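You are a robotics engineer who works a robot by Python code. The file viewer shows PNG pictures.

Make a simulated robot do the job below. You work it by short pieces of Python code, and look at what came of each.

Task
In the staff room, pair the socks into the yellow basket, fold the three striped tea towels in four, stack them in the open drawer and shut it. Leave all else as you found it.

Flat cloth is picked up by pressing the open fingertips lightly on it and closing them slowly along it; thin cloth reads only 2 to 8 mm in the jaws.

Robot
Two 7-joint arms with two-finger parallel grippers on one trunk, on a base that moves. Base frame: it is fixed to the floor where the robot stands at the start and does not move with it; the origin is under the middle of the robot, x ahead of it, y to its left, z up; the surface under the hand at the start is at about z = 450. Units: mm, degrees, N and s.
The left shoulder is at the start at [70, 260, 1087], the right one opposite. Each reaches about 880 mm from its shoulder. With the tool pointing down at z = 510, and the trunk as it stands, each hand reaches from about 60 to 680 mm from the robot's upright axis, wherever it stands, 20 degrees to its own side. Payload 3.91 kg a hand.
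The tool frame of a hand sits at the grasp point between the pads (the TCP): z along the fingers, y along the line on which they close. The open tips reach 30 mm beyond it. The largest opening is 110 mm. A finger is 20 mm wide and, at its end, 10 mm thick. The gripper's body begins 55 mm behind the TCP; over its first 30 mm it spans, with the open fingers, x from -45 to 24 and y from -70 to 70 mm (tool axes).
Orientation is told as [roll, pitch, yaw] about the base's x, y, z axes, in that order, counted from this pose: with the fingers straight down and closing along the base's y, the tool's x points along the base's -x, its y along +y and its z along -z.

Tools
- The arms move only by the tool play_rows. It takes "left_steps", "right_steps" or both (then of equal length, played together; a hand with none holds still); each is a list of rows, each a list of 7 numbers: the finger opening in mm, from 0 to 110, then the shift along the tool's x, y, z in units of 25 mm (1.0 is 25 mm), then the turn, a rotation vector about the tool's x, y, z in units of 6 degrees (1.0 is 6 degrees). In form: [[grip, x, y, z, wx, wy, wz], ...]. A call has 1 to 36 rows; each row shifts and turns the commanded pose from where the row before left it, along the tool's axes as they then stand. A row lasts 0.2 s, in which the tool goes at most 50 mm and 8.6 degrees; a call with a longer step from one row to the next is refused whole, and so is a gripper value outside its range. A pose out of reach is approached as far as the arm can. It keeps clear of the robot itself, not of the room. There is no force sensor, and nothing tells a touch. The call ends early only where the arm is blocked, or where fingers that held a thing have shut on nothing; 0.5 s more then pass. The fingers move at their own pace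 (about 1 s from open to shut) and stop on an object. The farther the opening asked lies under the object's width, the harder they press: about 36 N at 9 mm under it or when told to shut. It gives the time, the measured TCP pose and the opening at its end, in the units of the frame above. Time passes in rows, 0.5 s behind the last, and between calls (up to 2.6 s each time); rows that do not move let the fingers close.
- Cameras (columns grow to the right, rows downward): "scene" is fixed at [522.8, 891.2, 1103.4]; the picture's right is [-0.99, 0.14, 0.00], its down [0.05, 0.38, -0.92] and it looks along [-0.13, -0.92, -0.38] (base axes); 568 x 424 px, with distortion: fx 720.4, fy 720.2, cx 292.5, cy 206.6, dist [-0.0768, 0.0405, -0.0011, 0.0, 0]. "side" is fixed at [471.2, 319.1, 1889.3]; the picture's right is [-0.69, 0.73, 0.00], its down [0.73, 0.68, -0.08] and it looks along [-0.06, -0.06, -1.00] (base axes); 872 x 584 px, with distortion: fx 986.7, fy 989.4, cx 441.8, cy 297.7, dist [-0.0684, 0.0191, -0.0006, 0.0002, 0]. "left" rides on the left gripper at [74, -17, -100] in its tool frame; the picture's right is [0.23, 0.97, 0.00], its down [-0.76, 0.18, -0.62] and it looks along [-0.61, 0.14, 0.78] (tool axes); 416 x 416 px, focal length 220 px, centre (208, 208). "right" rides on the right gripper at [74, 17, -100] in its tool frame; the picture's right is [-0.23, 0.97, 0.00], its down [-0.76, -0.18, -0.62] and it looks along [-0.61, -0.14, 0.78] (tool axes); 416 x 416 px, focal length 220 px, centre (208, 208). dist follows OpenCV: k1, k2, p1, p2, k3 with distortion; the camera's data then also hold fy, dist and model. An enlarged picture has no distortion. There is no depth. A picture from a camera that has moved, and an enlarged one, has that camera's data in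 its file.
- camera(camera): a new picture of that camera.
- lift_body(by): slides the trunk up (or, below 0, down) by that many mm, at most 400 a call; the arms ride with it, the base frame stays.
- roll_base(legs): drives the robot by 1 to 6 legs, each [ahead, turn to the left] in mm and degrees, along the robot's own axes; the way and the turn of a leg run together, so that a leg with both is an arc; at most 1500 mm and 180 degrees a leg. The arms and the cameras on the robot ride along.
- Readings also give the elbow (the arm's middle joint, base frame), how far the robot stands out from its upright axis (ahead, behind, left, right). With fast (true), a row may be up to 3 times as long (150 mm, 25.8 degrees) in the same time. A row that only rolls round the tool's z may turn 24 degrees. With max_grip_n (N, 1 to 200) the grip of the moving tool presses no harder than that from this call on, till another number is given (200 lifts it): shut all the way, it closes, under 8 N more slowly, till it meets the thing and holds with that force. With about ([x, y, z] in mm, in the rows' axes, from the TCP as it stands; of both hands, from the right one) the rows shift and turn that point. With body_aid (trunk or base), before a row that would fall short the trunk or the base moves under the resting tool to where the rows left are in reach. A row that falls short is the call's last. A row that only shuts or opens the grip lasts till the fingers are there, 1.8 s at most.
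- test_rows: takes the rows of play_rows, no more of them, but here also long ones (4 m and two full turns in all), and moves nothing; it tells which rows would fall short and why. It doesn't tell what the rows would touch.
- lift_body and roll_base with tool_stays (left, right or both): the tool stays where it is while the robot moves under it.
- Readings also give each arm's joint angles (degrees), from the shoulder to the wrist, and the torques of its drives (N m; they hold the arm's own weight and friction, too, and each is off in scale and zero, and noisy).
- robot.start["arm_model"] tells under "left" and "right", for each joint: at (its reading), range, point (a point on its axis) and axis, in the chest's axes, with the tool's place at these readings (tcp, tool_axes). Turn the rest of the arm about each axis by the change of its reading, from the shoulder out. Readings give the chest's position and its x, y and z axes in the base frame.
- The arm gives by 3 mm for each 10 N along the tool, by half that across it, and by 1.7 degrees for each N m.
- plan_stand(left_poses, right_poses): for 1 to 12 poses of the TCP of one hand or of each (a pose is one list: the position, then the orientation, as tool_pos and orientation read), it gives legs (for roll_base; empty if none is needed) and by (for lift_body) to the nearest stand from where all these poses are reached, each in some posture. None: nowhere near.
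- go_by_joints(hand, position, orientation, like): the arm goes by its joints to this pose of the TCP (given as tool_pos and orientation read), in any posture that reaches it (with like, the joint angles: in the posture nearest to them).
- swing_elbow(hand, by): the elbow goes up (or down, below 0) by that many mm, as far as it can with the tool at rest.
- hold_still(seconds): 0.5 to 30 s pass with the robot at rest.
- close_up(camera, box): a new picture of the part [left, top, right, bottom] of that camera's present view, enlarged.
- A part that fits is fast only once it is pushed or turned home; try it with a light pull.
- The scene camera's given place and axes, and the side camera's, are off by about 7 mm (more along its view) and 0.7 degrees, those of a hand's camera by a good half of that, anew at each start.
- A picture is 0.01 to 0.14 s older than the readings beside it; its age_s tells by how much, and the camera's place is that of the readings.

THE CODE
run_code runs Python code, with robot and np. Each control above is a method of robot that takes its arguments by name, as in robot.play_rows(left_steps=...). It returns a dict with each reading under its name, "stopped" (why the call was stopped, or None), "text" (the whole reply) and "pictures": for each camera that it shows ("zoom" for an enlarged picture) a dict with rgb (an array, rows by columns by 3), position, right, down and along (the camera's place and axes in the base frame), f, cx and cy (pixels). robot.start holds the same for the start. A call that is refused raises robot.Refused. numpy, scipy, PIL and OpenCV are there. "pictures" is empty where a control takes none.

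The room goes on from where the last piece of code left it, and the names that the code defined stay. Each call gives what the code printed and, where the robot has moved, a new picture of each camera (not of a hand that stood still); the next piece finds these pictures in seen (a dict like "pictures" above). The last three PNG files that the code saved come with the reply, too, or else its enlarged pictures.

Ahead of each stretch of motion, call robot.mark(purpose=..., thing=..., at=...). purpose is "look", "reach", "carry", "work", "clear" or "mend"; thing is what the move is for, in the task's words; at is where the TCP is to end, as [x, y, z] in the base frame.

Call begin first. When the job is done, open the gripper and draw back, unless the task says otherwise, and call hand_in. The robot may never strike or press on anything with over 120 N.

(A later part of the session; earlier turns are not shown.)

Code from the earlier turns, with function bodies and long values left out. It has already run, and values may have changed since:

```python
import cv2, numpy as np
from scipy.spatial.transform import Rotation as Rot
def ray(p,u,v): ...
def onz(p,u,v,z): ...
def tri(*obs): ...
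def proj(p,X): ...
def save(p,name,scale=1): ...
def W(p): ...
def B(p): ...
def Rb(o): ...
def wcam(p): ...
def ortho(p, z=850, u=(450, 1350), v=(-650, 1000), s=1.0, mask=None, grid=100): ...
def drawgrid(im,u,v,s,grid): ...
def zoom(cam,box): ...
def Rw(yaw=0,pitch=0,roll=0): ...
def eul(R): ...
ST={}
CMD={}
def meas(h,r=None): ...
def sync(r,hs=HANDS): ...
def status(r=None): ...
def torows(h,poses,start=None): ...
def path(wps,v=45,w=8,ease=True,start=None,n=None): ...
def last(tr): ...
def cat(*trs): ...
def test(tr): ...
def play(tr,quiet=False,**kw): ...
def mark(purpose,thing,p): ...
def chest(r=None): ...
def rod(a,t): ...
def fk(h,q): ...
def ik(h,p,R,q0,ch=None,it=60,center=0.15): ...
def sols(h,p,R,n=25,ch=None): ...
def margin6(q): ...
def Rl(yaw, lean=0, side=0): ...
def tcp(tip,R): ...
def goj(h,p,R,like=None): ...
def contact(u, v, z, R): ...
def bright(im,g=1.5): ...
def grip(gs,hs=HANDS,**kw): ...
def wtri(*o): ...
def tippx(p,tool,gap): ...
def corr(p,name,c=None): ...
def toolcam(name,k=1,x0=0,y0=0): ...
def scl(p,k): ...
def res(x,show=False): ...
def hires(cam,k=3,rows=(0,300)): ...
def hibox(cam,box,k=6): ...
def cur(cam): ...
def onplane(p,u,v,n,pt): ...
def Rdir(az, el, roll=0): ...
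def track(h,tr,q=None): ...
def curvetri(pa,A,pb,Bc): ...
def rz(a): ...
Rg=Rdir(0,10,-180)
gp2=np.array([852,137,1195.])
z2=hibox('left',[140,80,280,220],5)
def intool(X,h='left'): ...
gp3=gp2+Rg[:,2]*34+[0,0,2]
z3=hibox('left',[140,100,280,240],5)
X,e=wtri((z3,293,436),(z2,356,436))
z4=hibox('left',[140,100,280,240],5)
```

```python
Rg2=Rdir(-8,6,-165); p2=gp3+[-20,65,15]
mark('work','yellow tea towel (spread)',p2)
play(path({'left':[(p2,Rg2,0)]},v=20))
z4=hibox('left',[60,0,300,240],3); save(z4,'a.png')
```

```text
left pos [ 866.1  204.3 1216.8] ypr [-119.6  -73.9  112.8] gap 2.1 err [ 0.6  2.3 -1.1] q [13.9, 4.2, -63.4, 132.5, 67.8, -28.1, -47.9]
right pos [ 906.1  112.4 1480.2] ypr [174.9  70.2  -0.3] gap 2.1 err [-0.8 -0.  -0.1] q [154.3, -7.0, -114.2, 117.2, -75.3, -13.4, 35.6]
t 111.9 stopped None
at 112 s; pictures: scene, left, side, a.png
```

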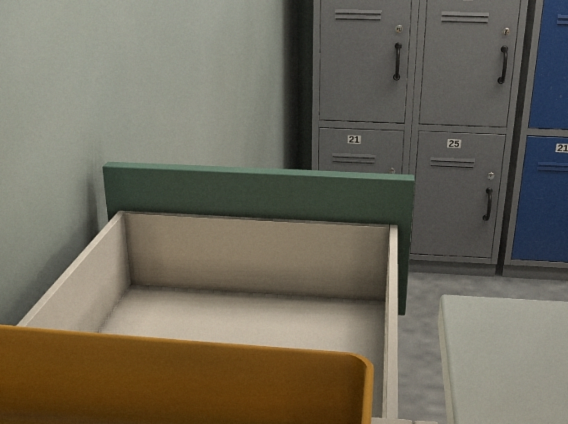

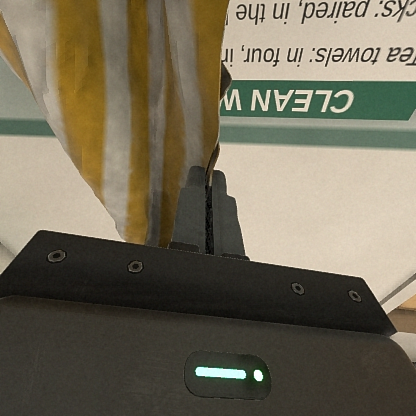

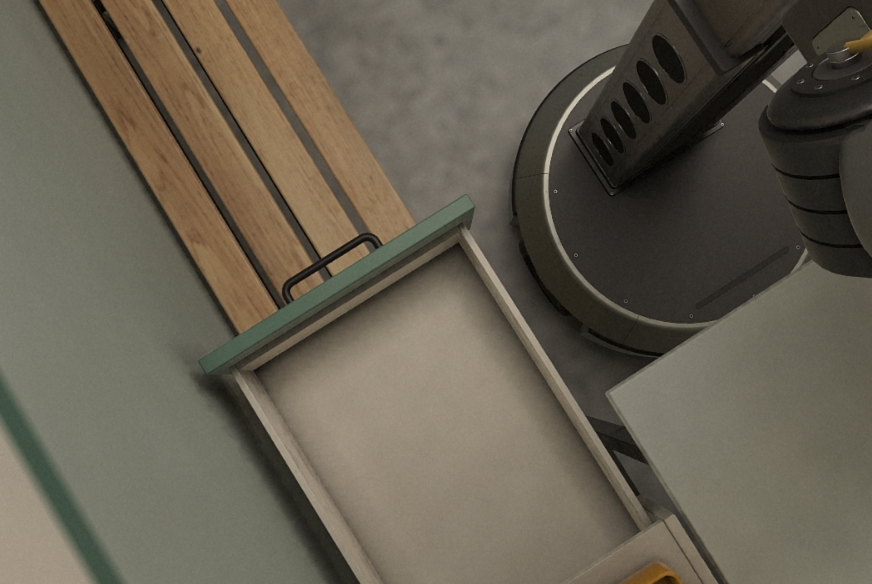

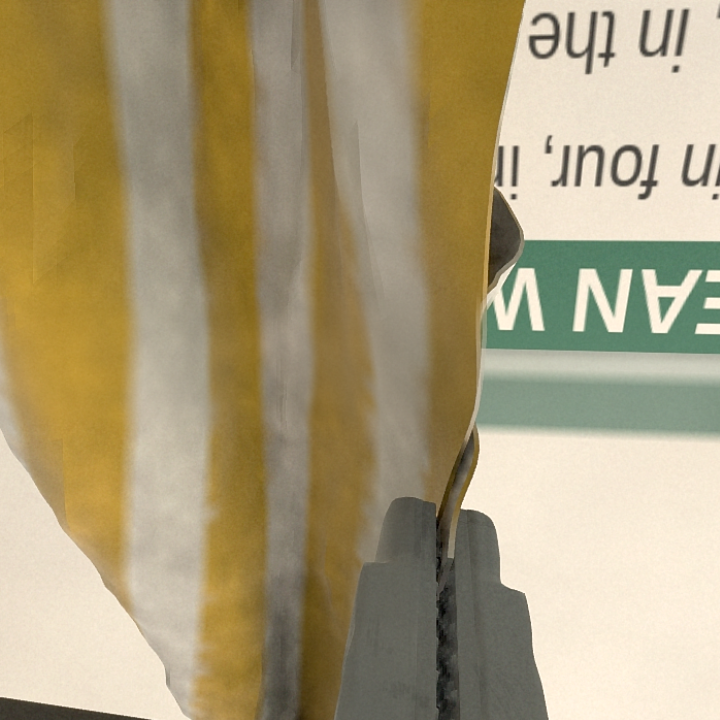

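```python
pR,RRc=CMD['right']
mark('mend','yellow tea towel (free the caught edge)',pR+[60,0,0])
play({'left':[(CMD['left'][0],CMD['left'][1],0)]*2},max_grip_n=2,quiet=True)
play(path({'right':[(pR+[60,0,0],RRc,0)]},v=8))
z4=hibox('left',[60,0,300,240],3); save(z4,'a.png')
```

```text
left pos [ 866.   203.8 1217.4] ypr [-120.2  -73.9  113.3] gap 2.8 err [ 0.5  1.8 -0.5] q [13.9, 4.2, -63.4, 132.4, 67.7, -28.0, -47.8]
right pos [ 966.   113.  1480.1] ypr [175.   70.1  -0.3] gap 2.1 err [-0.9  0.6 -0.2] q [148.0, -5.6, -118.1, 106.4, -71.4, -17.3, 24.2]
t 115.2 stopped None
at 115 s; pictures: scene, right, side, a.png
```

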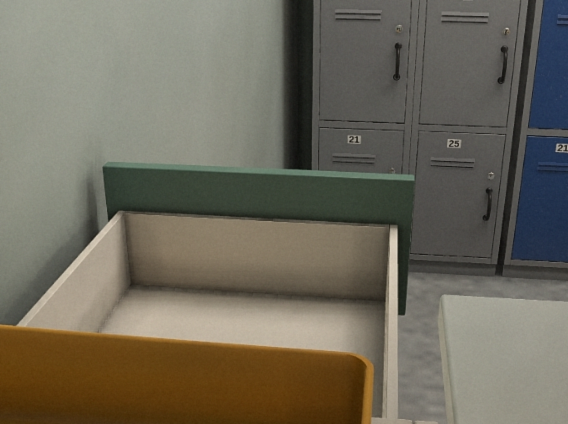

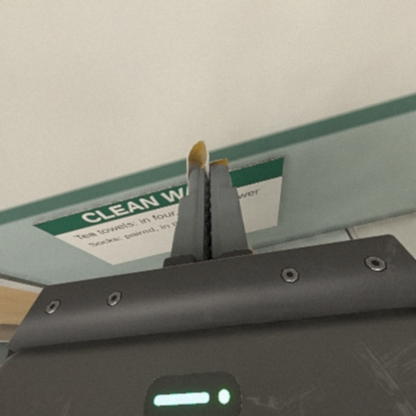

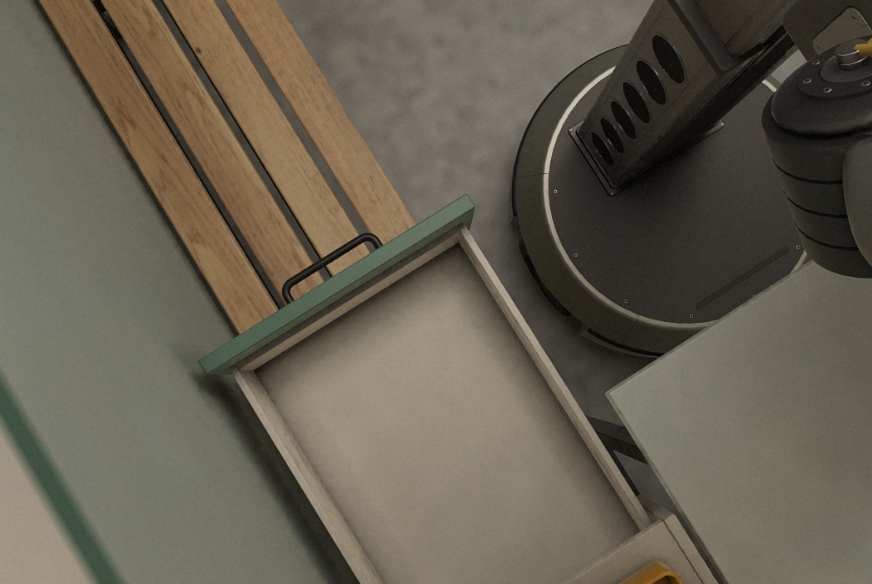

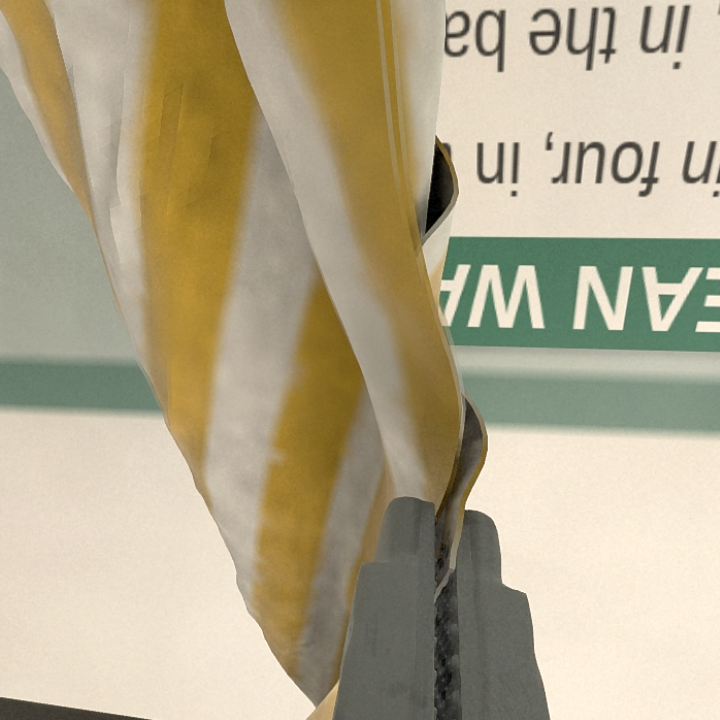

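```python
z5=hibox('left',[170,120,250,260],6); save(z5,'a.png',1.2)
z6=hibox('left',[60,150,260,290],4); save(z6,'b.png')
```

```text
at 118 s; pictures: a.png, b.png
```

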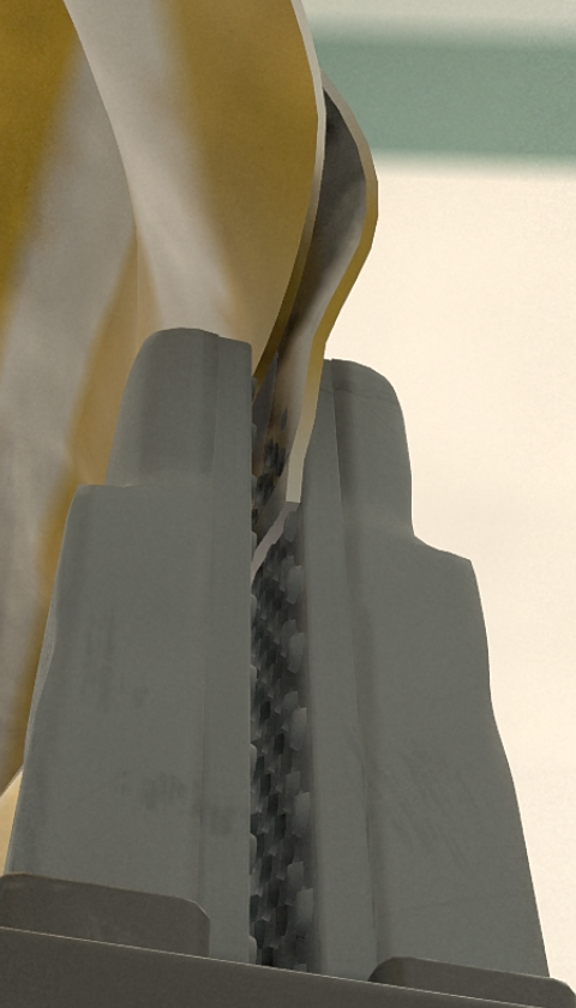

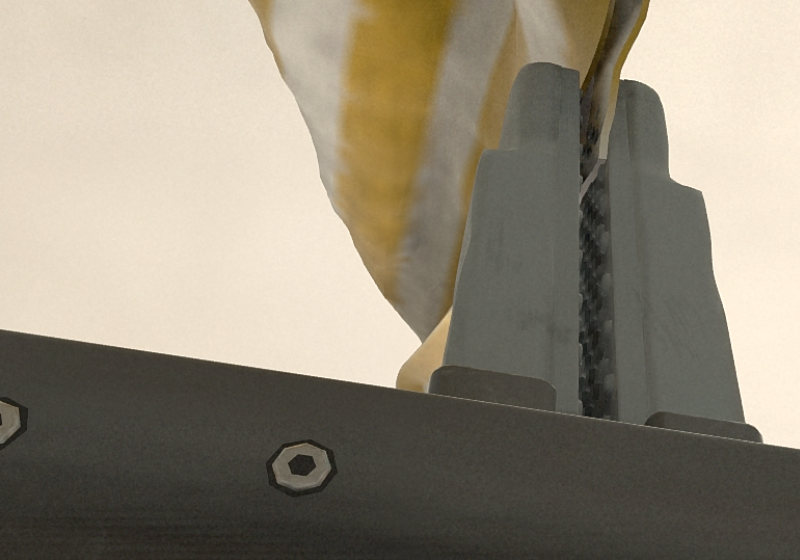

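```python
pR,RRc=CMD['right']
mark('mend','yellow tea towel (free the caught edge)',pR+[35,0,0])
play(path({'right':[(pR+[35,0,0],RRc,0)]},v=7))
z4=hibox('left',[60,40,300,280],3); save(z4,'a.png')
```

```text
left pos [ 866.4  203.9 1217.5] ypr [-120.1  -74.   113.2] gap 2.4 err [ 0.9  1.9 -0.4] q [13.9, 4.1, -63.4, 132.4, 67.7, -28.0, -47.8]
right pos [1001.2  112.5 1480.2] ypr [175.3  70.    0. ] gap 2.1 err [-0.7  0.  -0.1] q [145.2, -5.4, -121.0, 99.9, -67.4, -18.2, 17.7]
t 119.2 stopped None
at 119 s; pictures: scene, right, side, a.png
```

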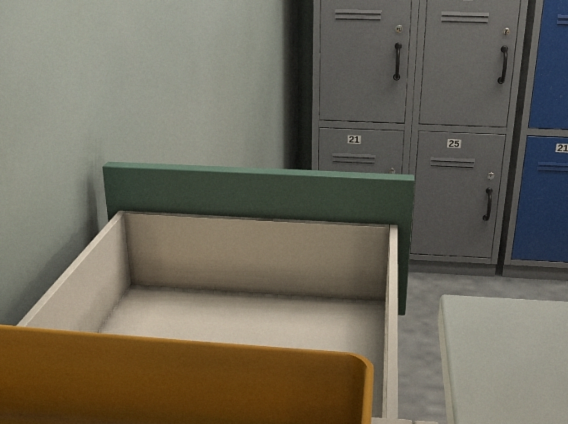

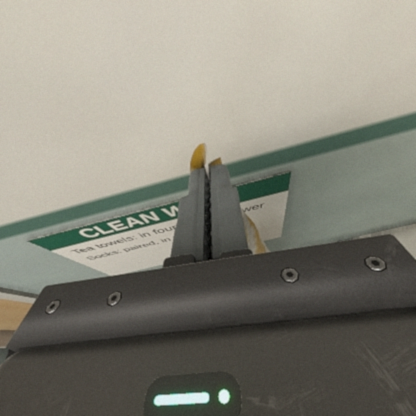

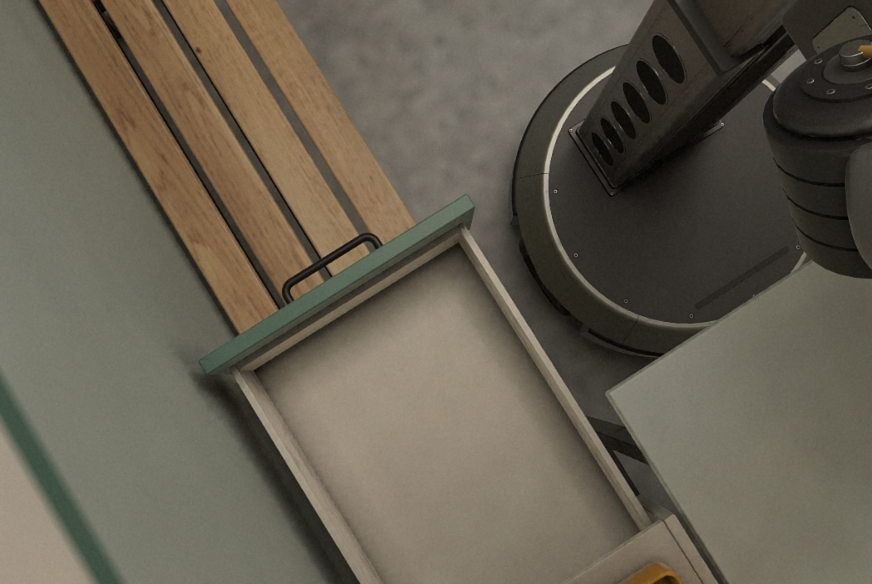

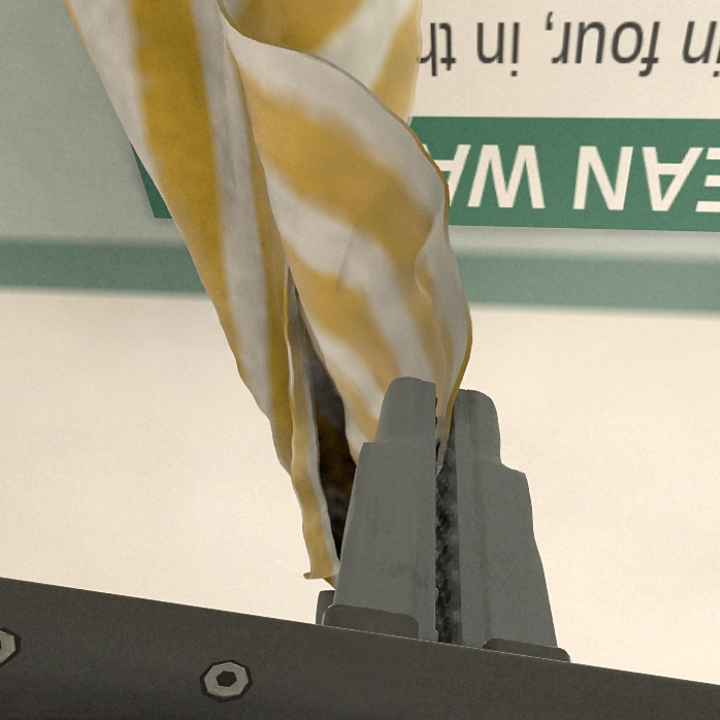

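```python
play({'left':[(CMD['left'][0],CMD['left'][1],0)]*2},max_grip_n=200,quiet=True)
def tipof(h): return CMD[h][0]+30*CMD[h][1][:,2]
def Ry_(a): return Rot.from_euler('y',a,degrees=True).as_matrix()
def hold(h,pitch,lean=25,yaw=-90): return Ry_(pitch)@Rl(yaw,lean if h=='left' else -lean)
def tp(tip,R,g=0): return (tcp(tip,R),R,g)
print(tipof('left'),tipof('right'))
tr=path({'left':[tp([935,255,1290],Rdir(-15,0,-135)),tp([980,283,1380],Rdir(-20,-5,-105)),tp([1000,285,1450],hold('left',-80))],
         'right':[tp([1020,70,1475],Rdir(3,-16,-30)),tp([1008,15,1462],Rdir(15,-12,-65)),tp([1000,-3,1450],hold('right',-80))]},v=25,w=6)
print([round(float(np.linalg.norm((a[0]+30*a[1][:,2])-(b[0]+30*b[1][:,2])))) for a,b in zip(tr['left'],tr['right'])])
t=test(tr)
if 'every row' in t['text']:
    mark('work','yellow tea towel (spread)',tr['right'][-1][0]); play(tr); ST['r']=robot.hold_still(seconds=1.5)
```

```text
[ 895.   197.8 1221. ] [1030.  110. 1470.]
[293, 288, 284, 280, 278, 276, 274, 274, 274, 276, 278, 280, 281, 282, 283, 285, 287, 288]
TEST n=18: every row is in reach
left pos [ 973.6  301.8 1453.2] ypr [-114.5   -4.3   80.7] gap 1.8 err [ 0.4  4.1 -1.5] q [142.8, 38.7, -135.5, 127.8, -11.5, -40.7, 51.2]
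right pos [ 972.8  -14.6 1455.8] ypr [-65.3   4.4  81. ] gap 2.1 err [-0.4  1.1  1.1] q [135.7, 41.8, -122.9, 127.4, -20.9, -41.3, -129.1]
t 127.2 stopped None
at 129 s; pictures: scene, right, left, side
```

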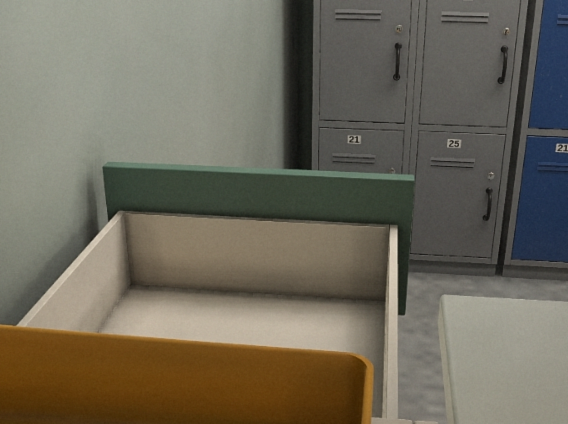

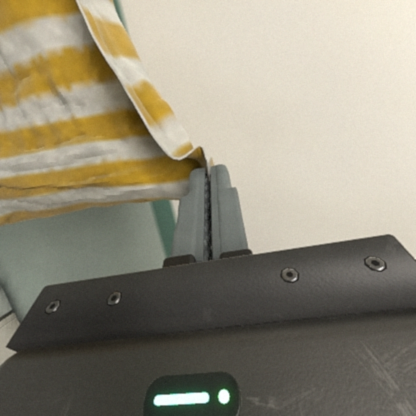

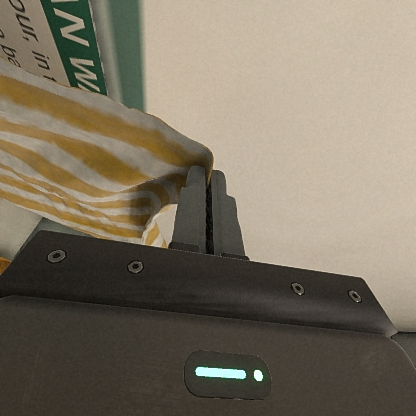

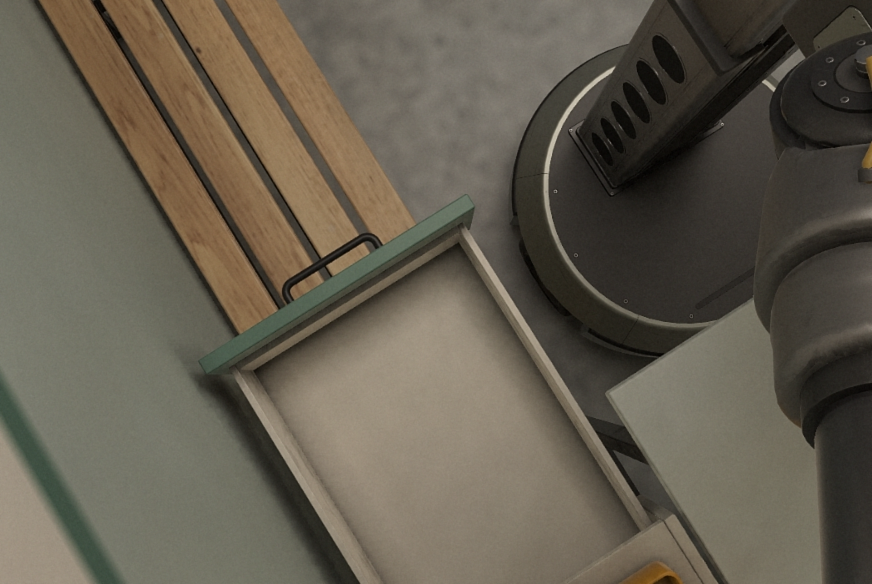

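```python
sync(ST['r'])
a=hibox('left',[0,0,300,300],2); b=hibox('right',[0,0,300,300],2)
save(np.hstack([np.rot90(a['rgb'],1),np.rot90(b['rgb'],1)]),'a.png')
```

```text
at 130 s; pictures: a.png
```

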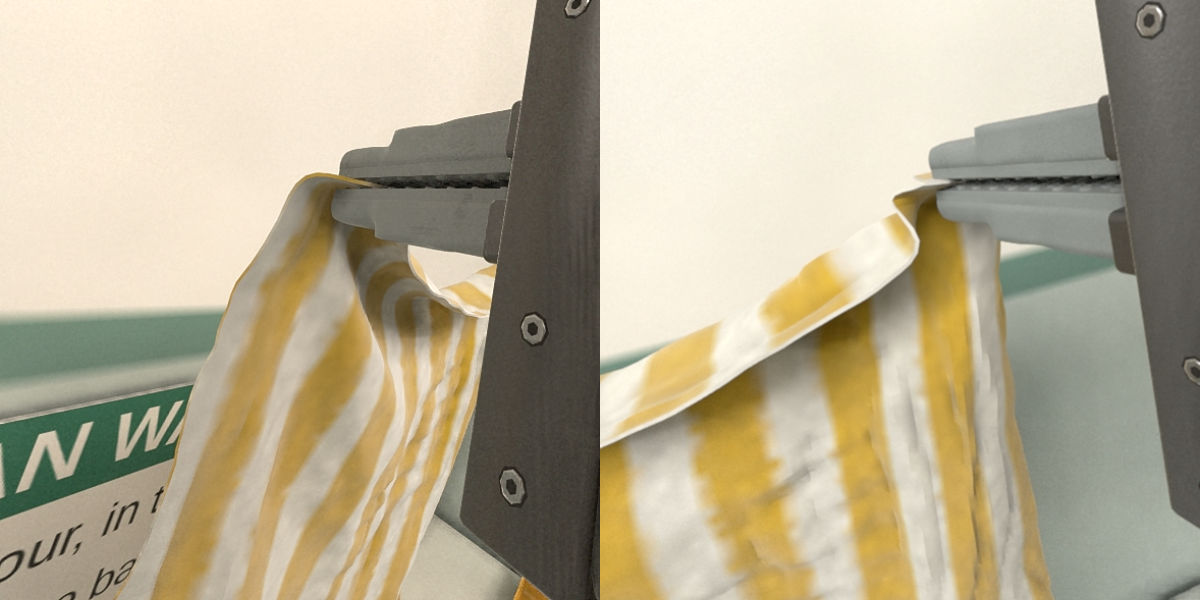

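```python
def pair(lst,vc=140,**kw):
    """lst: (U,z,halfspan,pitch,lean)"""
    return path({'left':[tp([u,vc+s,z],hold('left',p,l)) for u,z,s,p,l in lst],'right':[tp([u,vc-s,z],hold('right',p,l)) for u,z,s,p,l in lst]},**kw)
for pit in ((-72,-45,-15,5,15),(-65,-30,0,15,20)):
    tr=pair([(975,1395,149,pit[0],25),(880,1345,150,pit[1],28),(795,1305,150,pit[2],30),(725,1215,150,pit[3],30),(655,1110,150,pit[4],28)],vc=142,v=25,w=6)
    t=test(tr)
    if 'every row' in t['text']: break
```

```text
TEST n=23: left hand would fall short: row 19, 20, 21 (row 19: joint 3, 4 at its end (1 is at the shoulder); short by 10.0 mm and 1.0 degrees; the last pose is in reach with the trunk moved by -250.0 mm; with body_aid the robot looks for a place from which the rows are in reach)
right hand would fall short: row 20, 21, 23 (row 20: joint 3, 4 at its end (1 is at the shoulder); short by 25.0 mm and 2.0 degrees; the last pose is in reach with the trunk moved by -250.0 mm; with body_aid the robot looks for a place from which the rows are in reach)
TEST n=24: every row is in reach
at 130 s; pictures: scene, side
```

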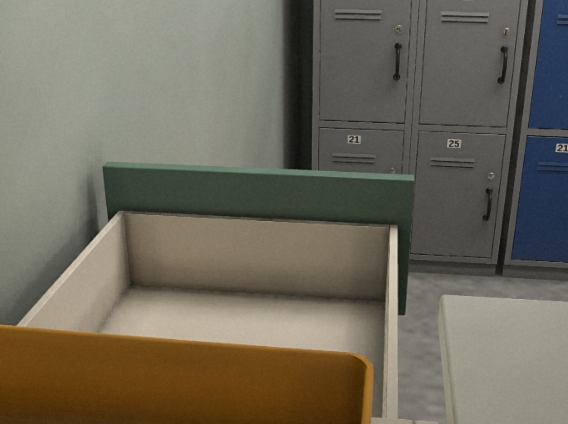

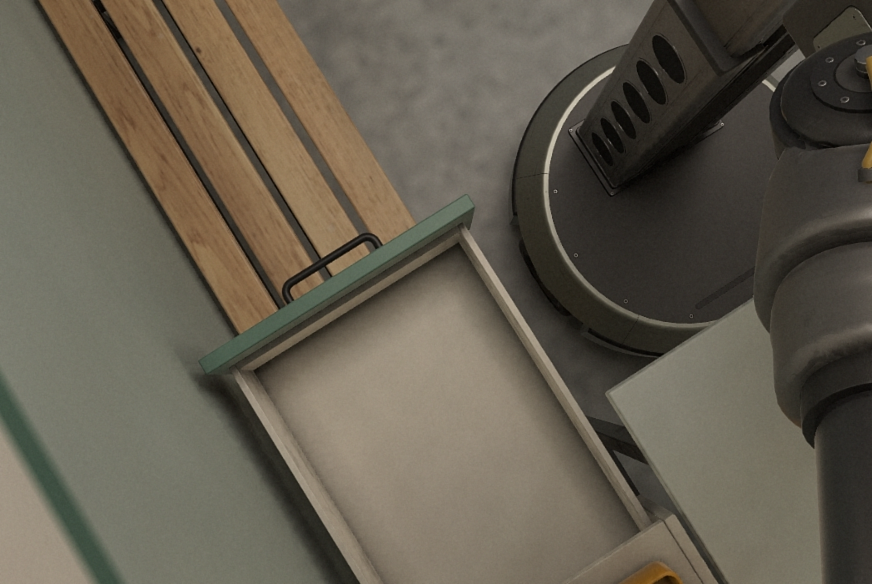

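```python
k=int(np.argmin([abs((x[0]+30*x[1][:,2])[0]-770) for x in tr['left']]))+1; print(k)
trA={h:tr[h][:k] for h in tr}; trB={h:tr[h][k:] for h in tr}
mark('work','yellow tea towel (lay on the table)',tr['right'][-1][0]); play(trA)
def both(u=(560,1160),v=(-160,440),z=852,s=1.2,k=2,grid=50,raw=True):
    a=hires('left',k); b=hires('right',k)
    if raw: save(np.hstack([a['rgb'],b['rgb']]),'a.png')
    save(np.hstack([ortho(x,z=z,u=u,v=v,s=s,grid=grid) for x in (a,b)]),'b.png'); return a,b
a,b=both()
```

```text
16
left pos [ 766.8  305.9 1295.8] ypr [-86.3 -29.6  -7.5] gap 1.8 err [ 0.5 -1.1 -0. ] q [136.1, 44.8, -123.8, 132.6, -36.0, 29.6, 99.7]
right pos [ 766.2  -24.8 1295.3] ypr [-93.7  29.4  -7.8] gap 2.1 err [-0.1 -1.8 -0.5] q [135.4, 44.2, -122.9, 132.3, -36.3, 29.7, -80.1]
t 134.1 stopped None
at 135 s; pictures: scene, right, left, side, a.png, b.png
```

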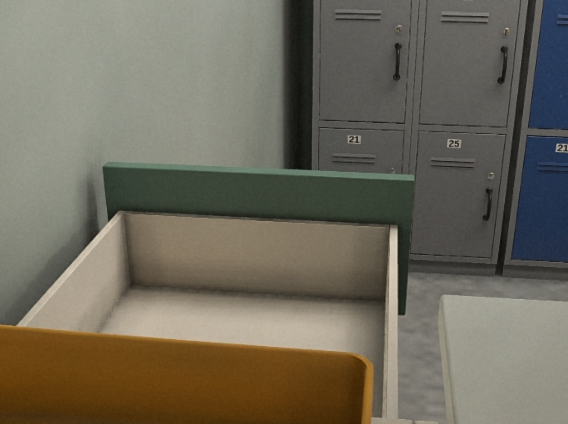

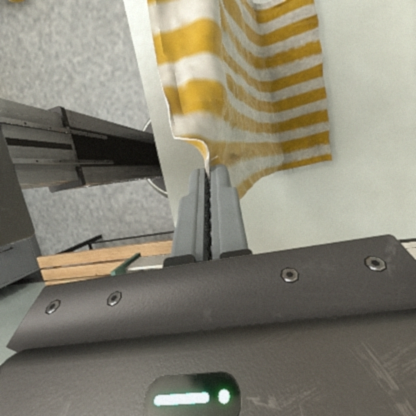

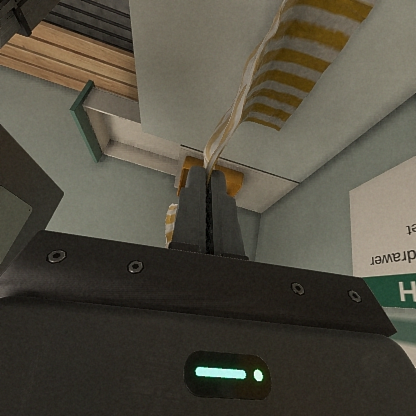

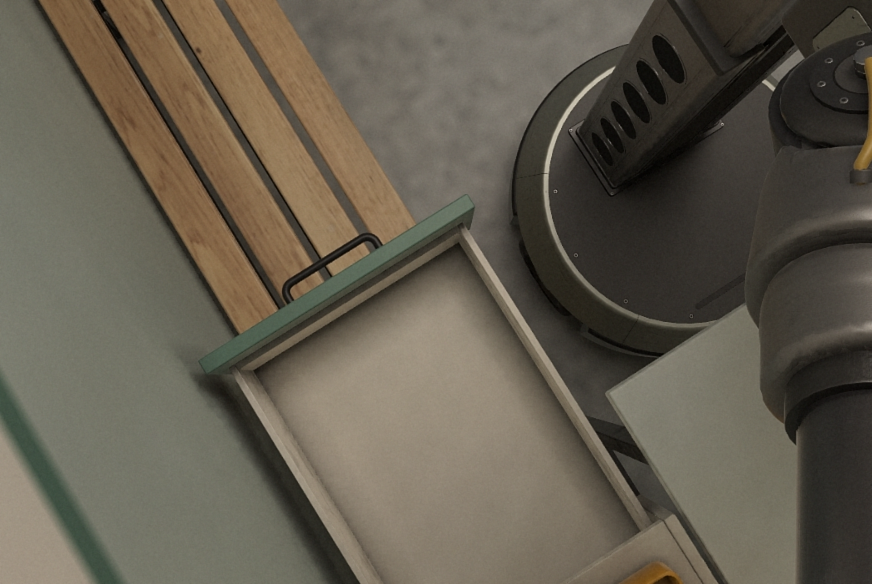

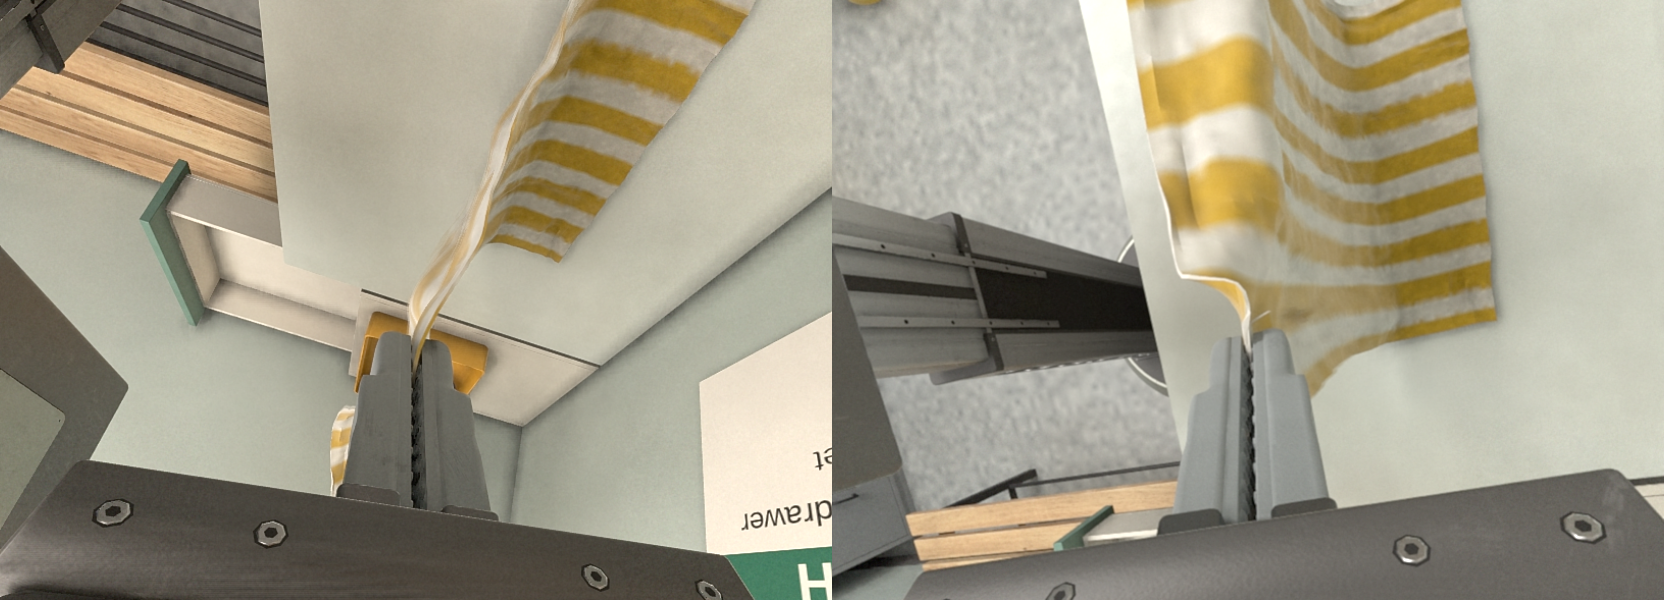

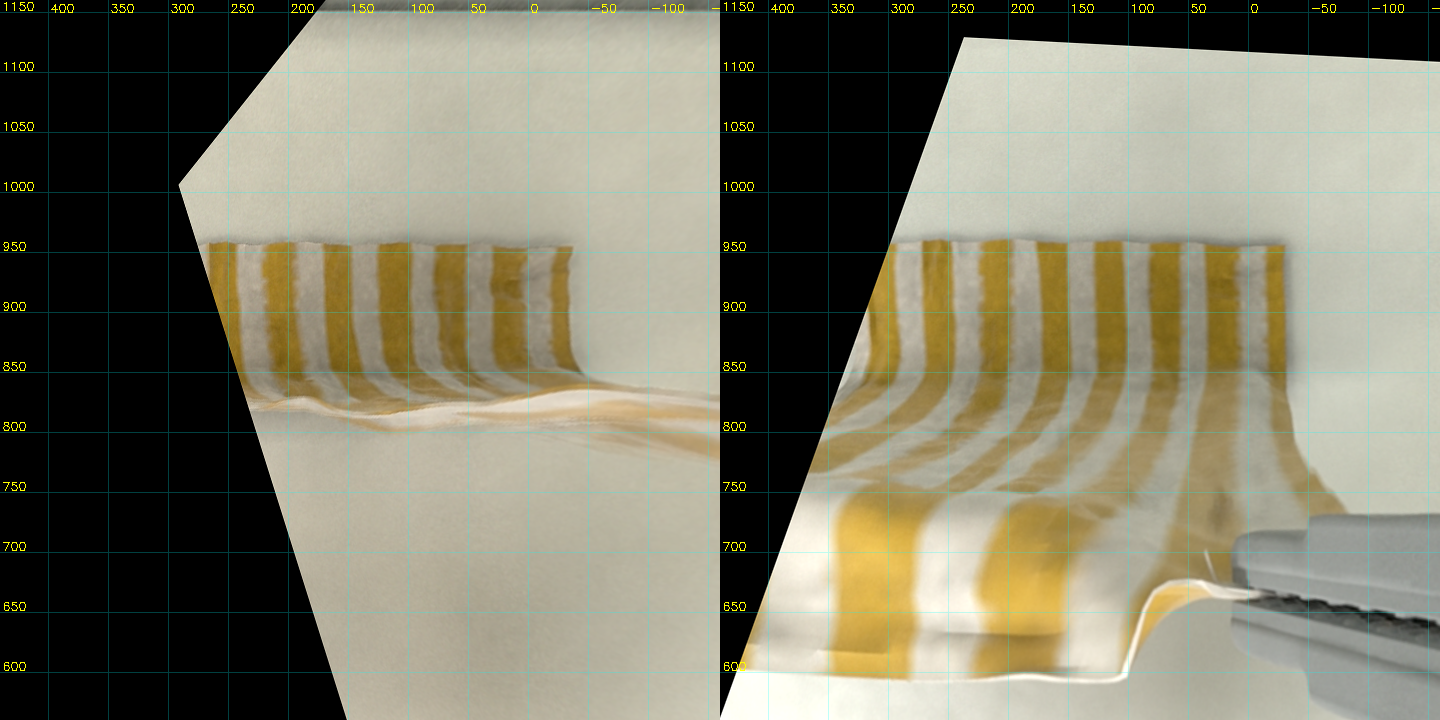

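```python
tr=pair([(720,1200,154,15,30),(672,1110,156,20,28),(700,1075,157,12,26),(790,1000,157,0,22)],vc=146,v=25,w=6)
t=test(tr)
if 'every row' in t['text']:
    mark('work','yellow tea towel (first fold)',tr['right'][-1][0]); play(tr); a,b=both(u=(600,1050),v=(-120,400),s=1.5)
```

```text
TEST n=15: every row is in reach
left pos [ 791.4  313.3 1027.3] ypr [-90.1 -22.2  -0.1] gap 1.8 err [ 1.4 -0.9 -0.5] q [93.2, 39.1, -123.5, 123.0, -39.4, -9.2, 74.9]
right pos [ 790.8  -24.2 1026.8] ypr [-89.7  21.8   0. ] gap 2.1 err [ 0.8 -2.  -1. ] q [93.0, 36.9, -122.9, 122.7, -40.1, -9.9, -103.5]
t 139.3 stopped None
at 140 s; pictures: scene, right, left, side, a.png, b.png
```

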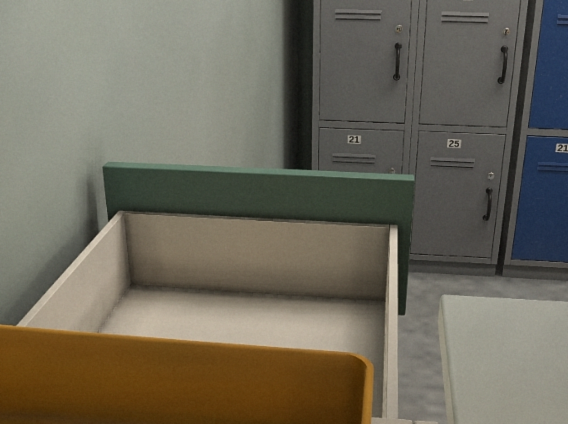

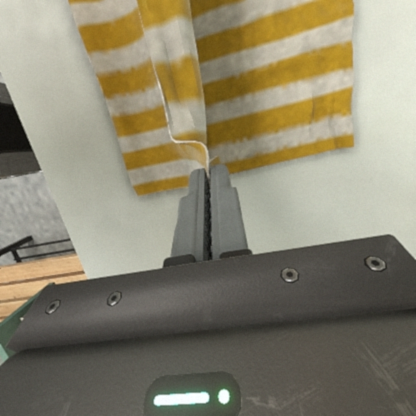

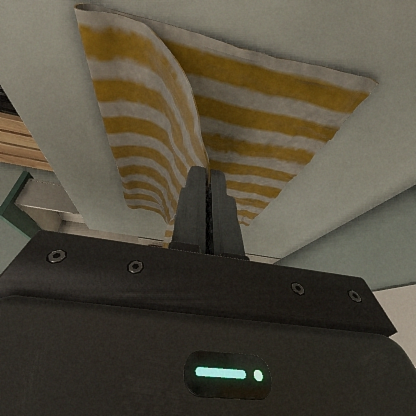

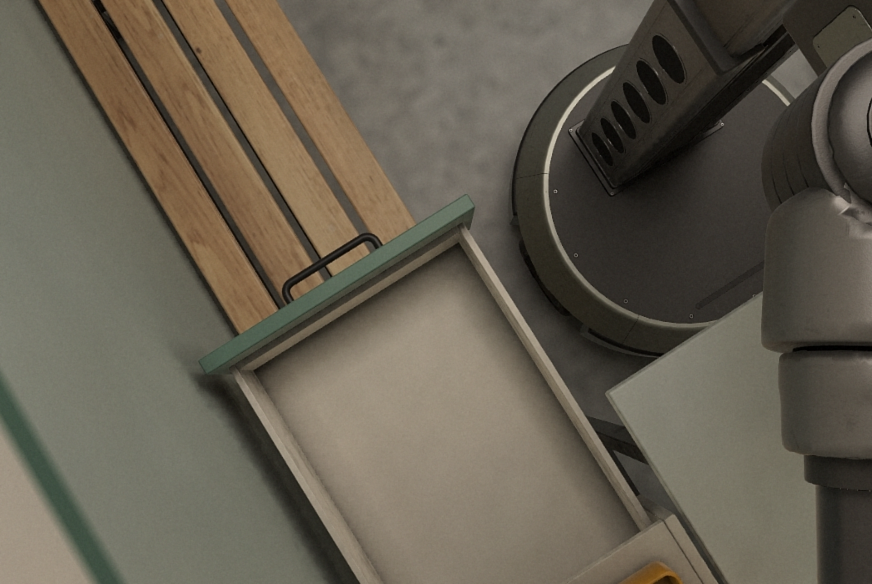

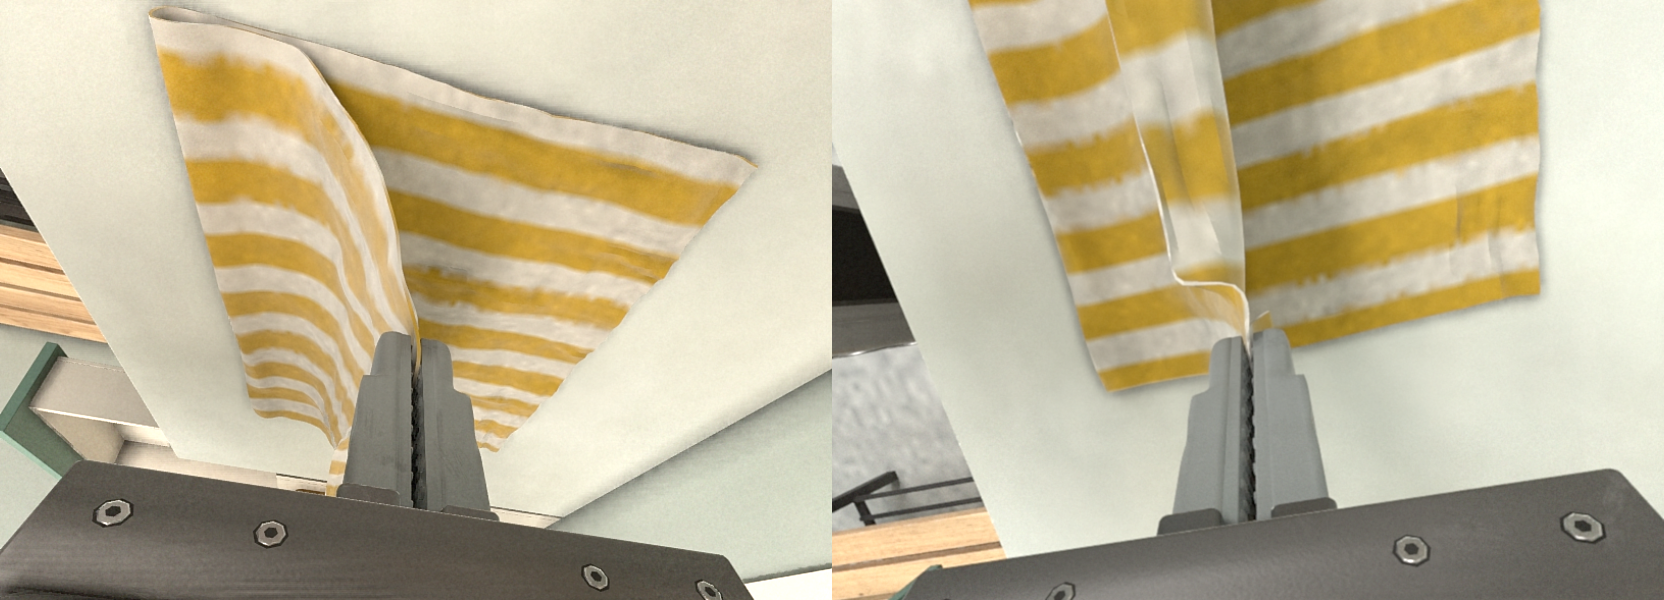

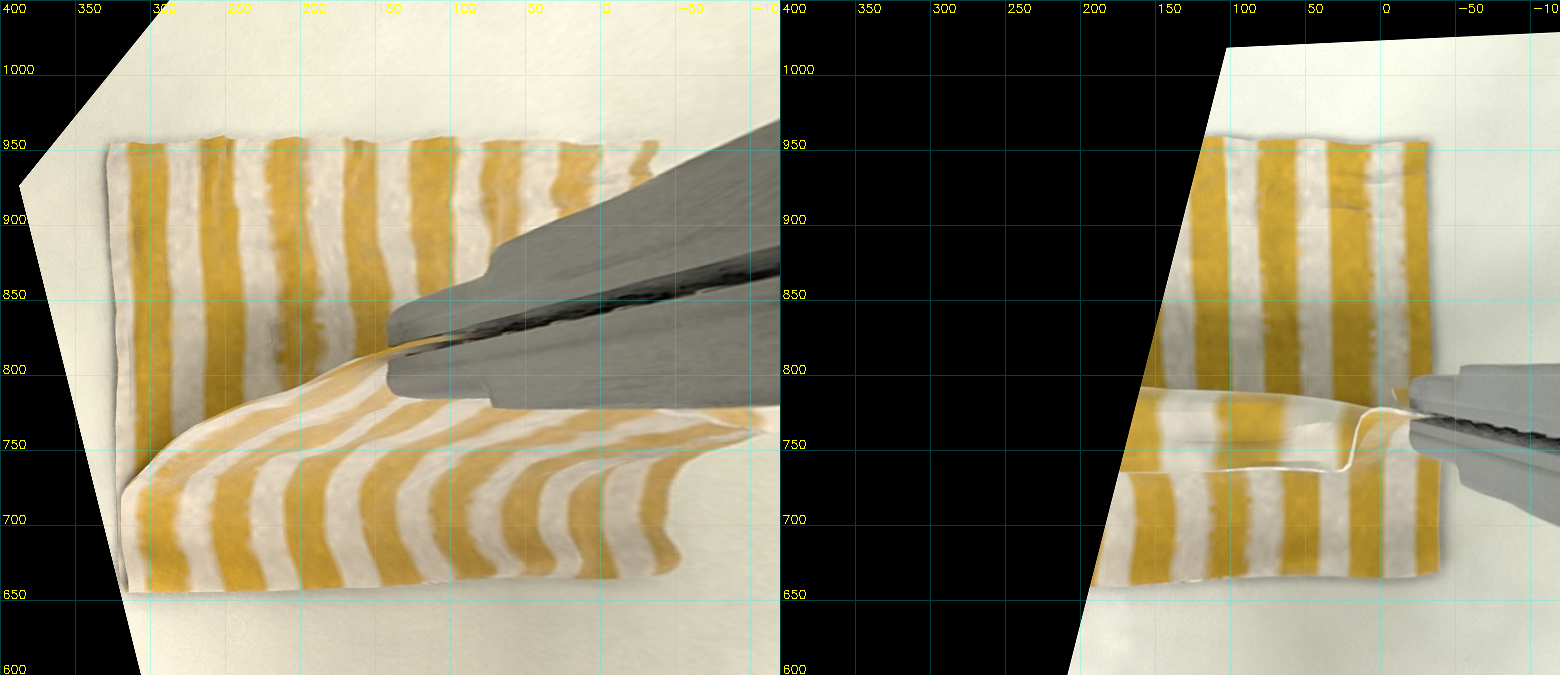

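```python
sync(ST['r'])
RLf=Rl(-90,15); RRf=Rl(-130,0)
tr=path({'left':[tp([865,313,995],hold('left',-3,20)),tp([915,319,925],hold('left',-5,17)),tp([932,321,872],RLf),tp([933,321,862],RLf)],
         'right':[tp([850,0,988],Rl(-100,-16)),tp([898,6,920],Rl(-118,-6)),tp([914,8,868],RRf),tp([915,8,859],RRf)]},v=[22,22,16,8],w=6)
t=test(tr)
if 'every row' in t['text']:
    mark('work','yellow tea towel (first fold)',tr['right'][-1][0]); play(tr); a,b=both(u=(780,1020),v=(-100,400),s=1.6)
```

```text
TEST n=13: every row is in reach
left pos [933.1 328.5 892.4] ypr [-89.9 -14.9   0.4] gap 1.8 err [ 0.1 -0.2  1.4] q [78.8, 23.6, -123.3, 76.6, -38.5, 6.2, 56.1]
right pos [914.8   7.4 890.1] ypr [-129.9    0.3    0.1] gap 2.1 err [-0.2 -0.6  1.1] q [79.3, 9.1, -123.9, 74.3, -52.9, -1.4, -72.2]
t 142.6 stopped None
at 143 s; pictures: scene, right, left, side, a.png, b.png
```

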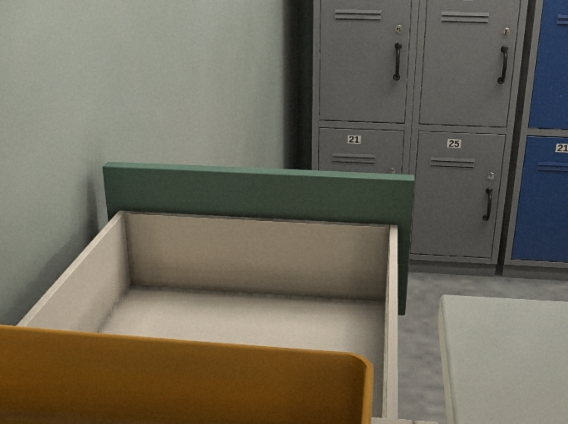

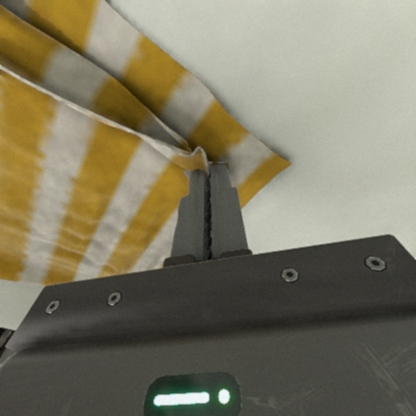

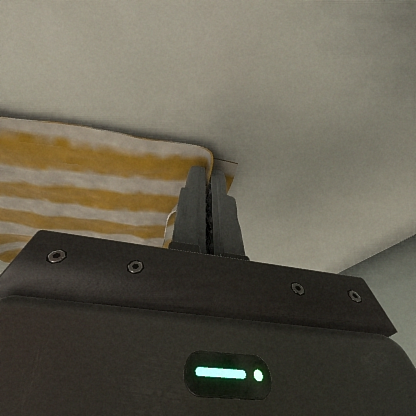

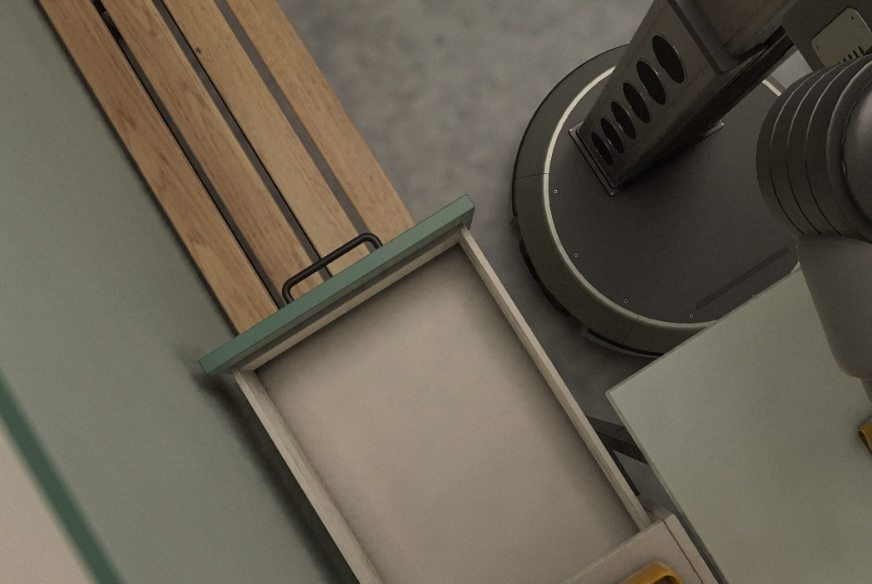

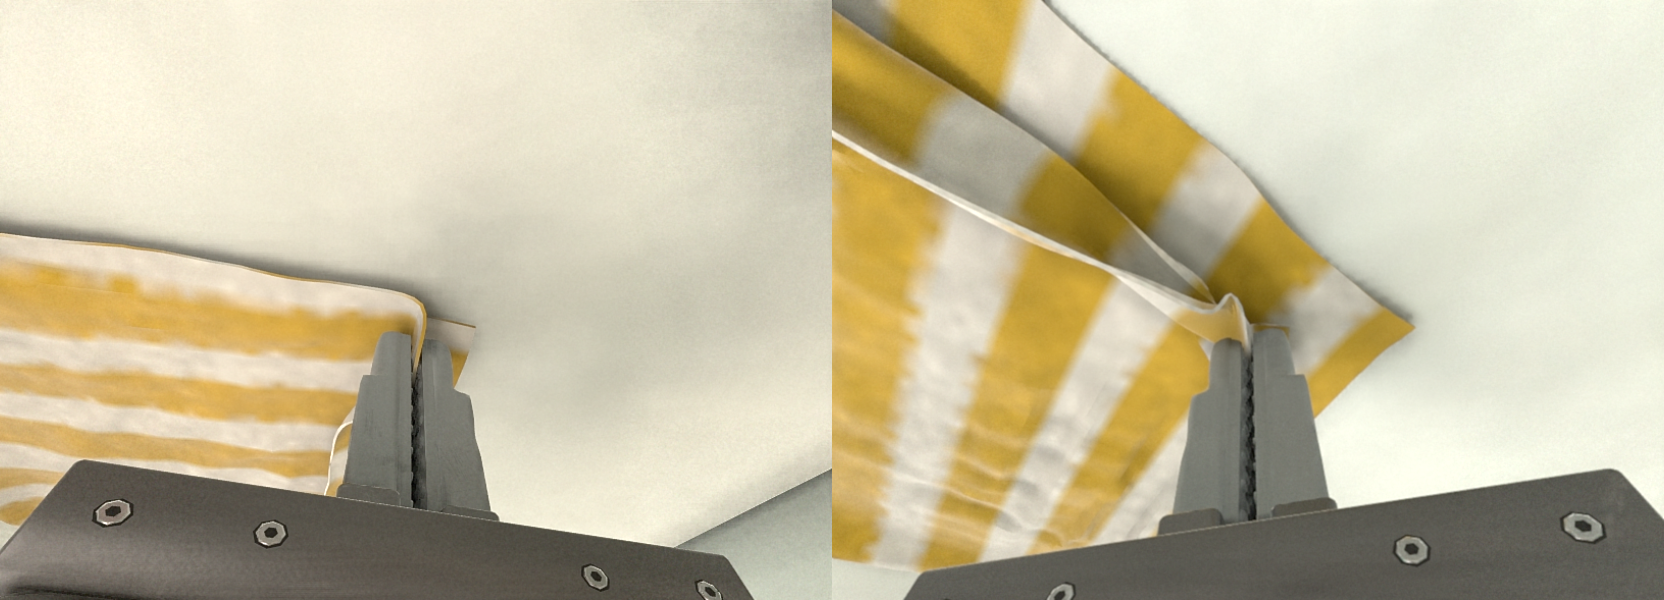

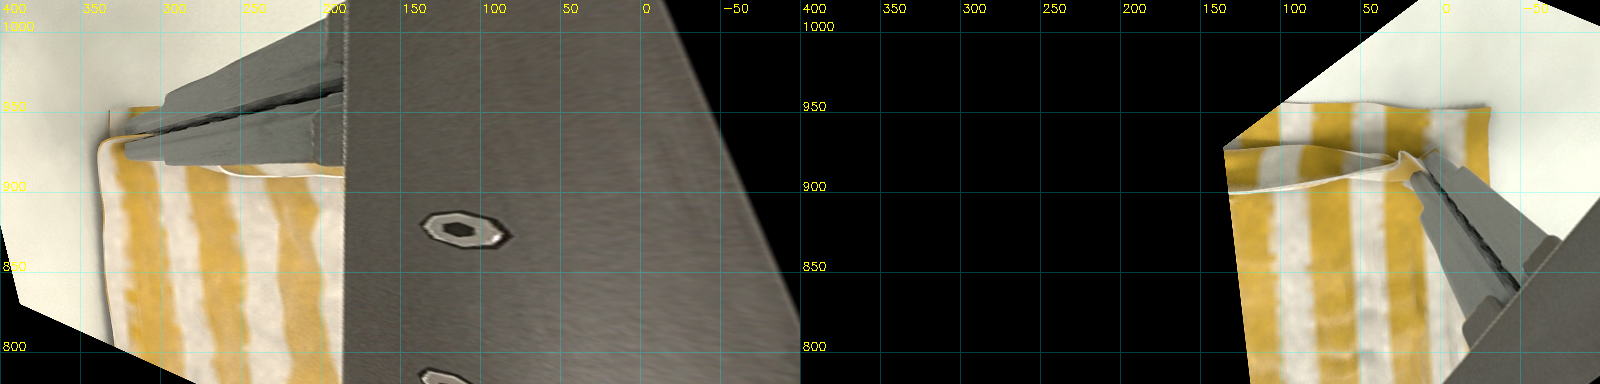

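```python
dg=np.array([0.766,-0.643,0])
pl,pr=CMD['left'][0],CMD['right'][0]
tr={'left':[(pl+d,RLf,g) for d,g in (([2,0,0],14),([6,0,0],24),([14,0,-1],24),([24,0,-2],24),([34,0,-2],24),([44,0,0],24))],
    'right':[(pr+dg*s+[0,0,dz],RRf,g) for s,dz,g in ((1,-1,14),(4,-2,24),(10,-2,34),(18,-2,38),(28,-1,38),(40,0,38))]}
RLo=Rl(-90,10); RRo=Rl(-110,0)
tr2=path({'left':[(pl+[45,0,60],RLf,40),([860,330,1030],RLo,40)],'right':[(pr+dg*40+[0,0,60],RRf,40),([860,60,1060],RRo,40)]},v=35,start=last(tr))
mark('clear','yellow tea towel',tr2['right'][-1][0]); play(cat(tr,tr2)); a,b=both(u=(620,1020),v=(-100,400),s=1.6)
```

```text
left pos [ 859.5  330.7 1030.3] ypr [-89.9 -10.3   0.2] gap 39.9 err [-0.5  0.7  0.3] q [95.7, 31.1, -121.4, 109.8, -51.4, -2.3, 75.7]
right pos [ 859.7   59.3 1060.2] ypr [-110.     0.1    0.3] gap 40.6 err [-0.3 -0.7  0.2] q [98.4, 8.5, -116.8, 102.7, -63.3, 2.4, -67.3]
t 145.9 stopped None
at 146 s; pictures: scene, right, left, side, a.png, b.png
```

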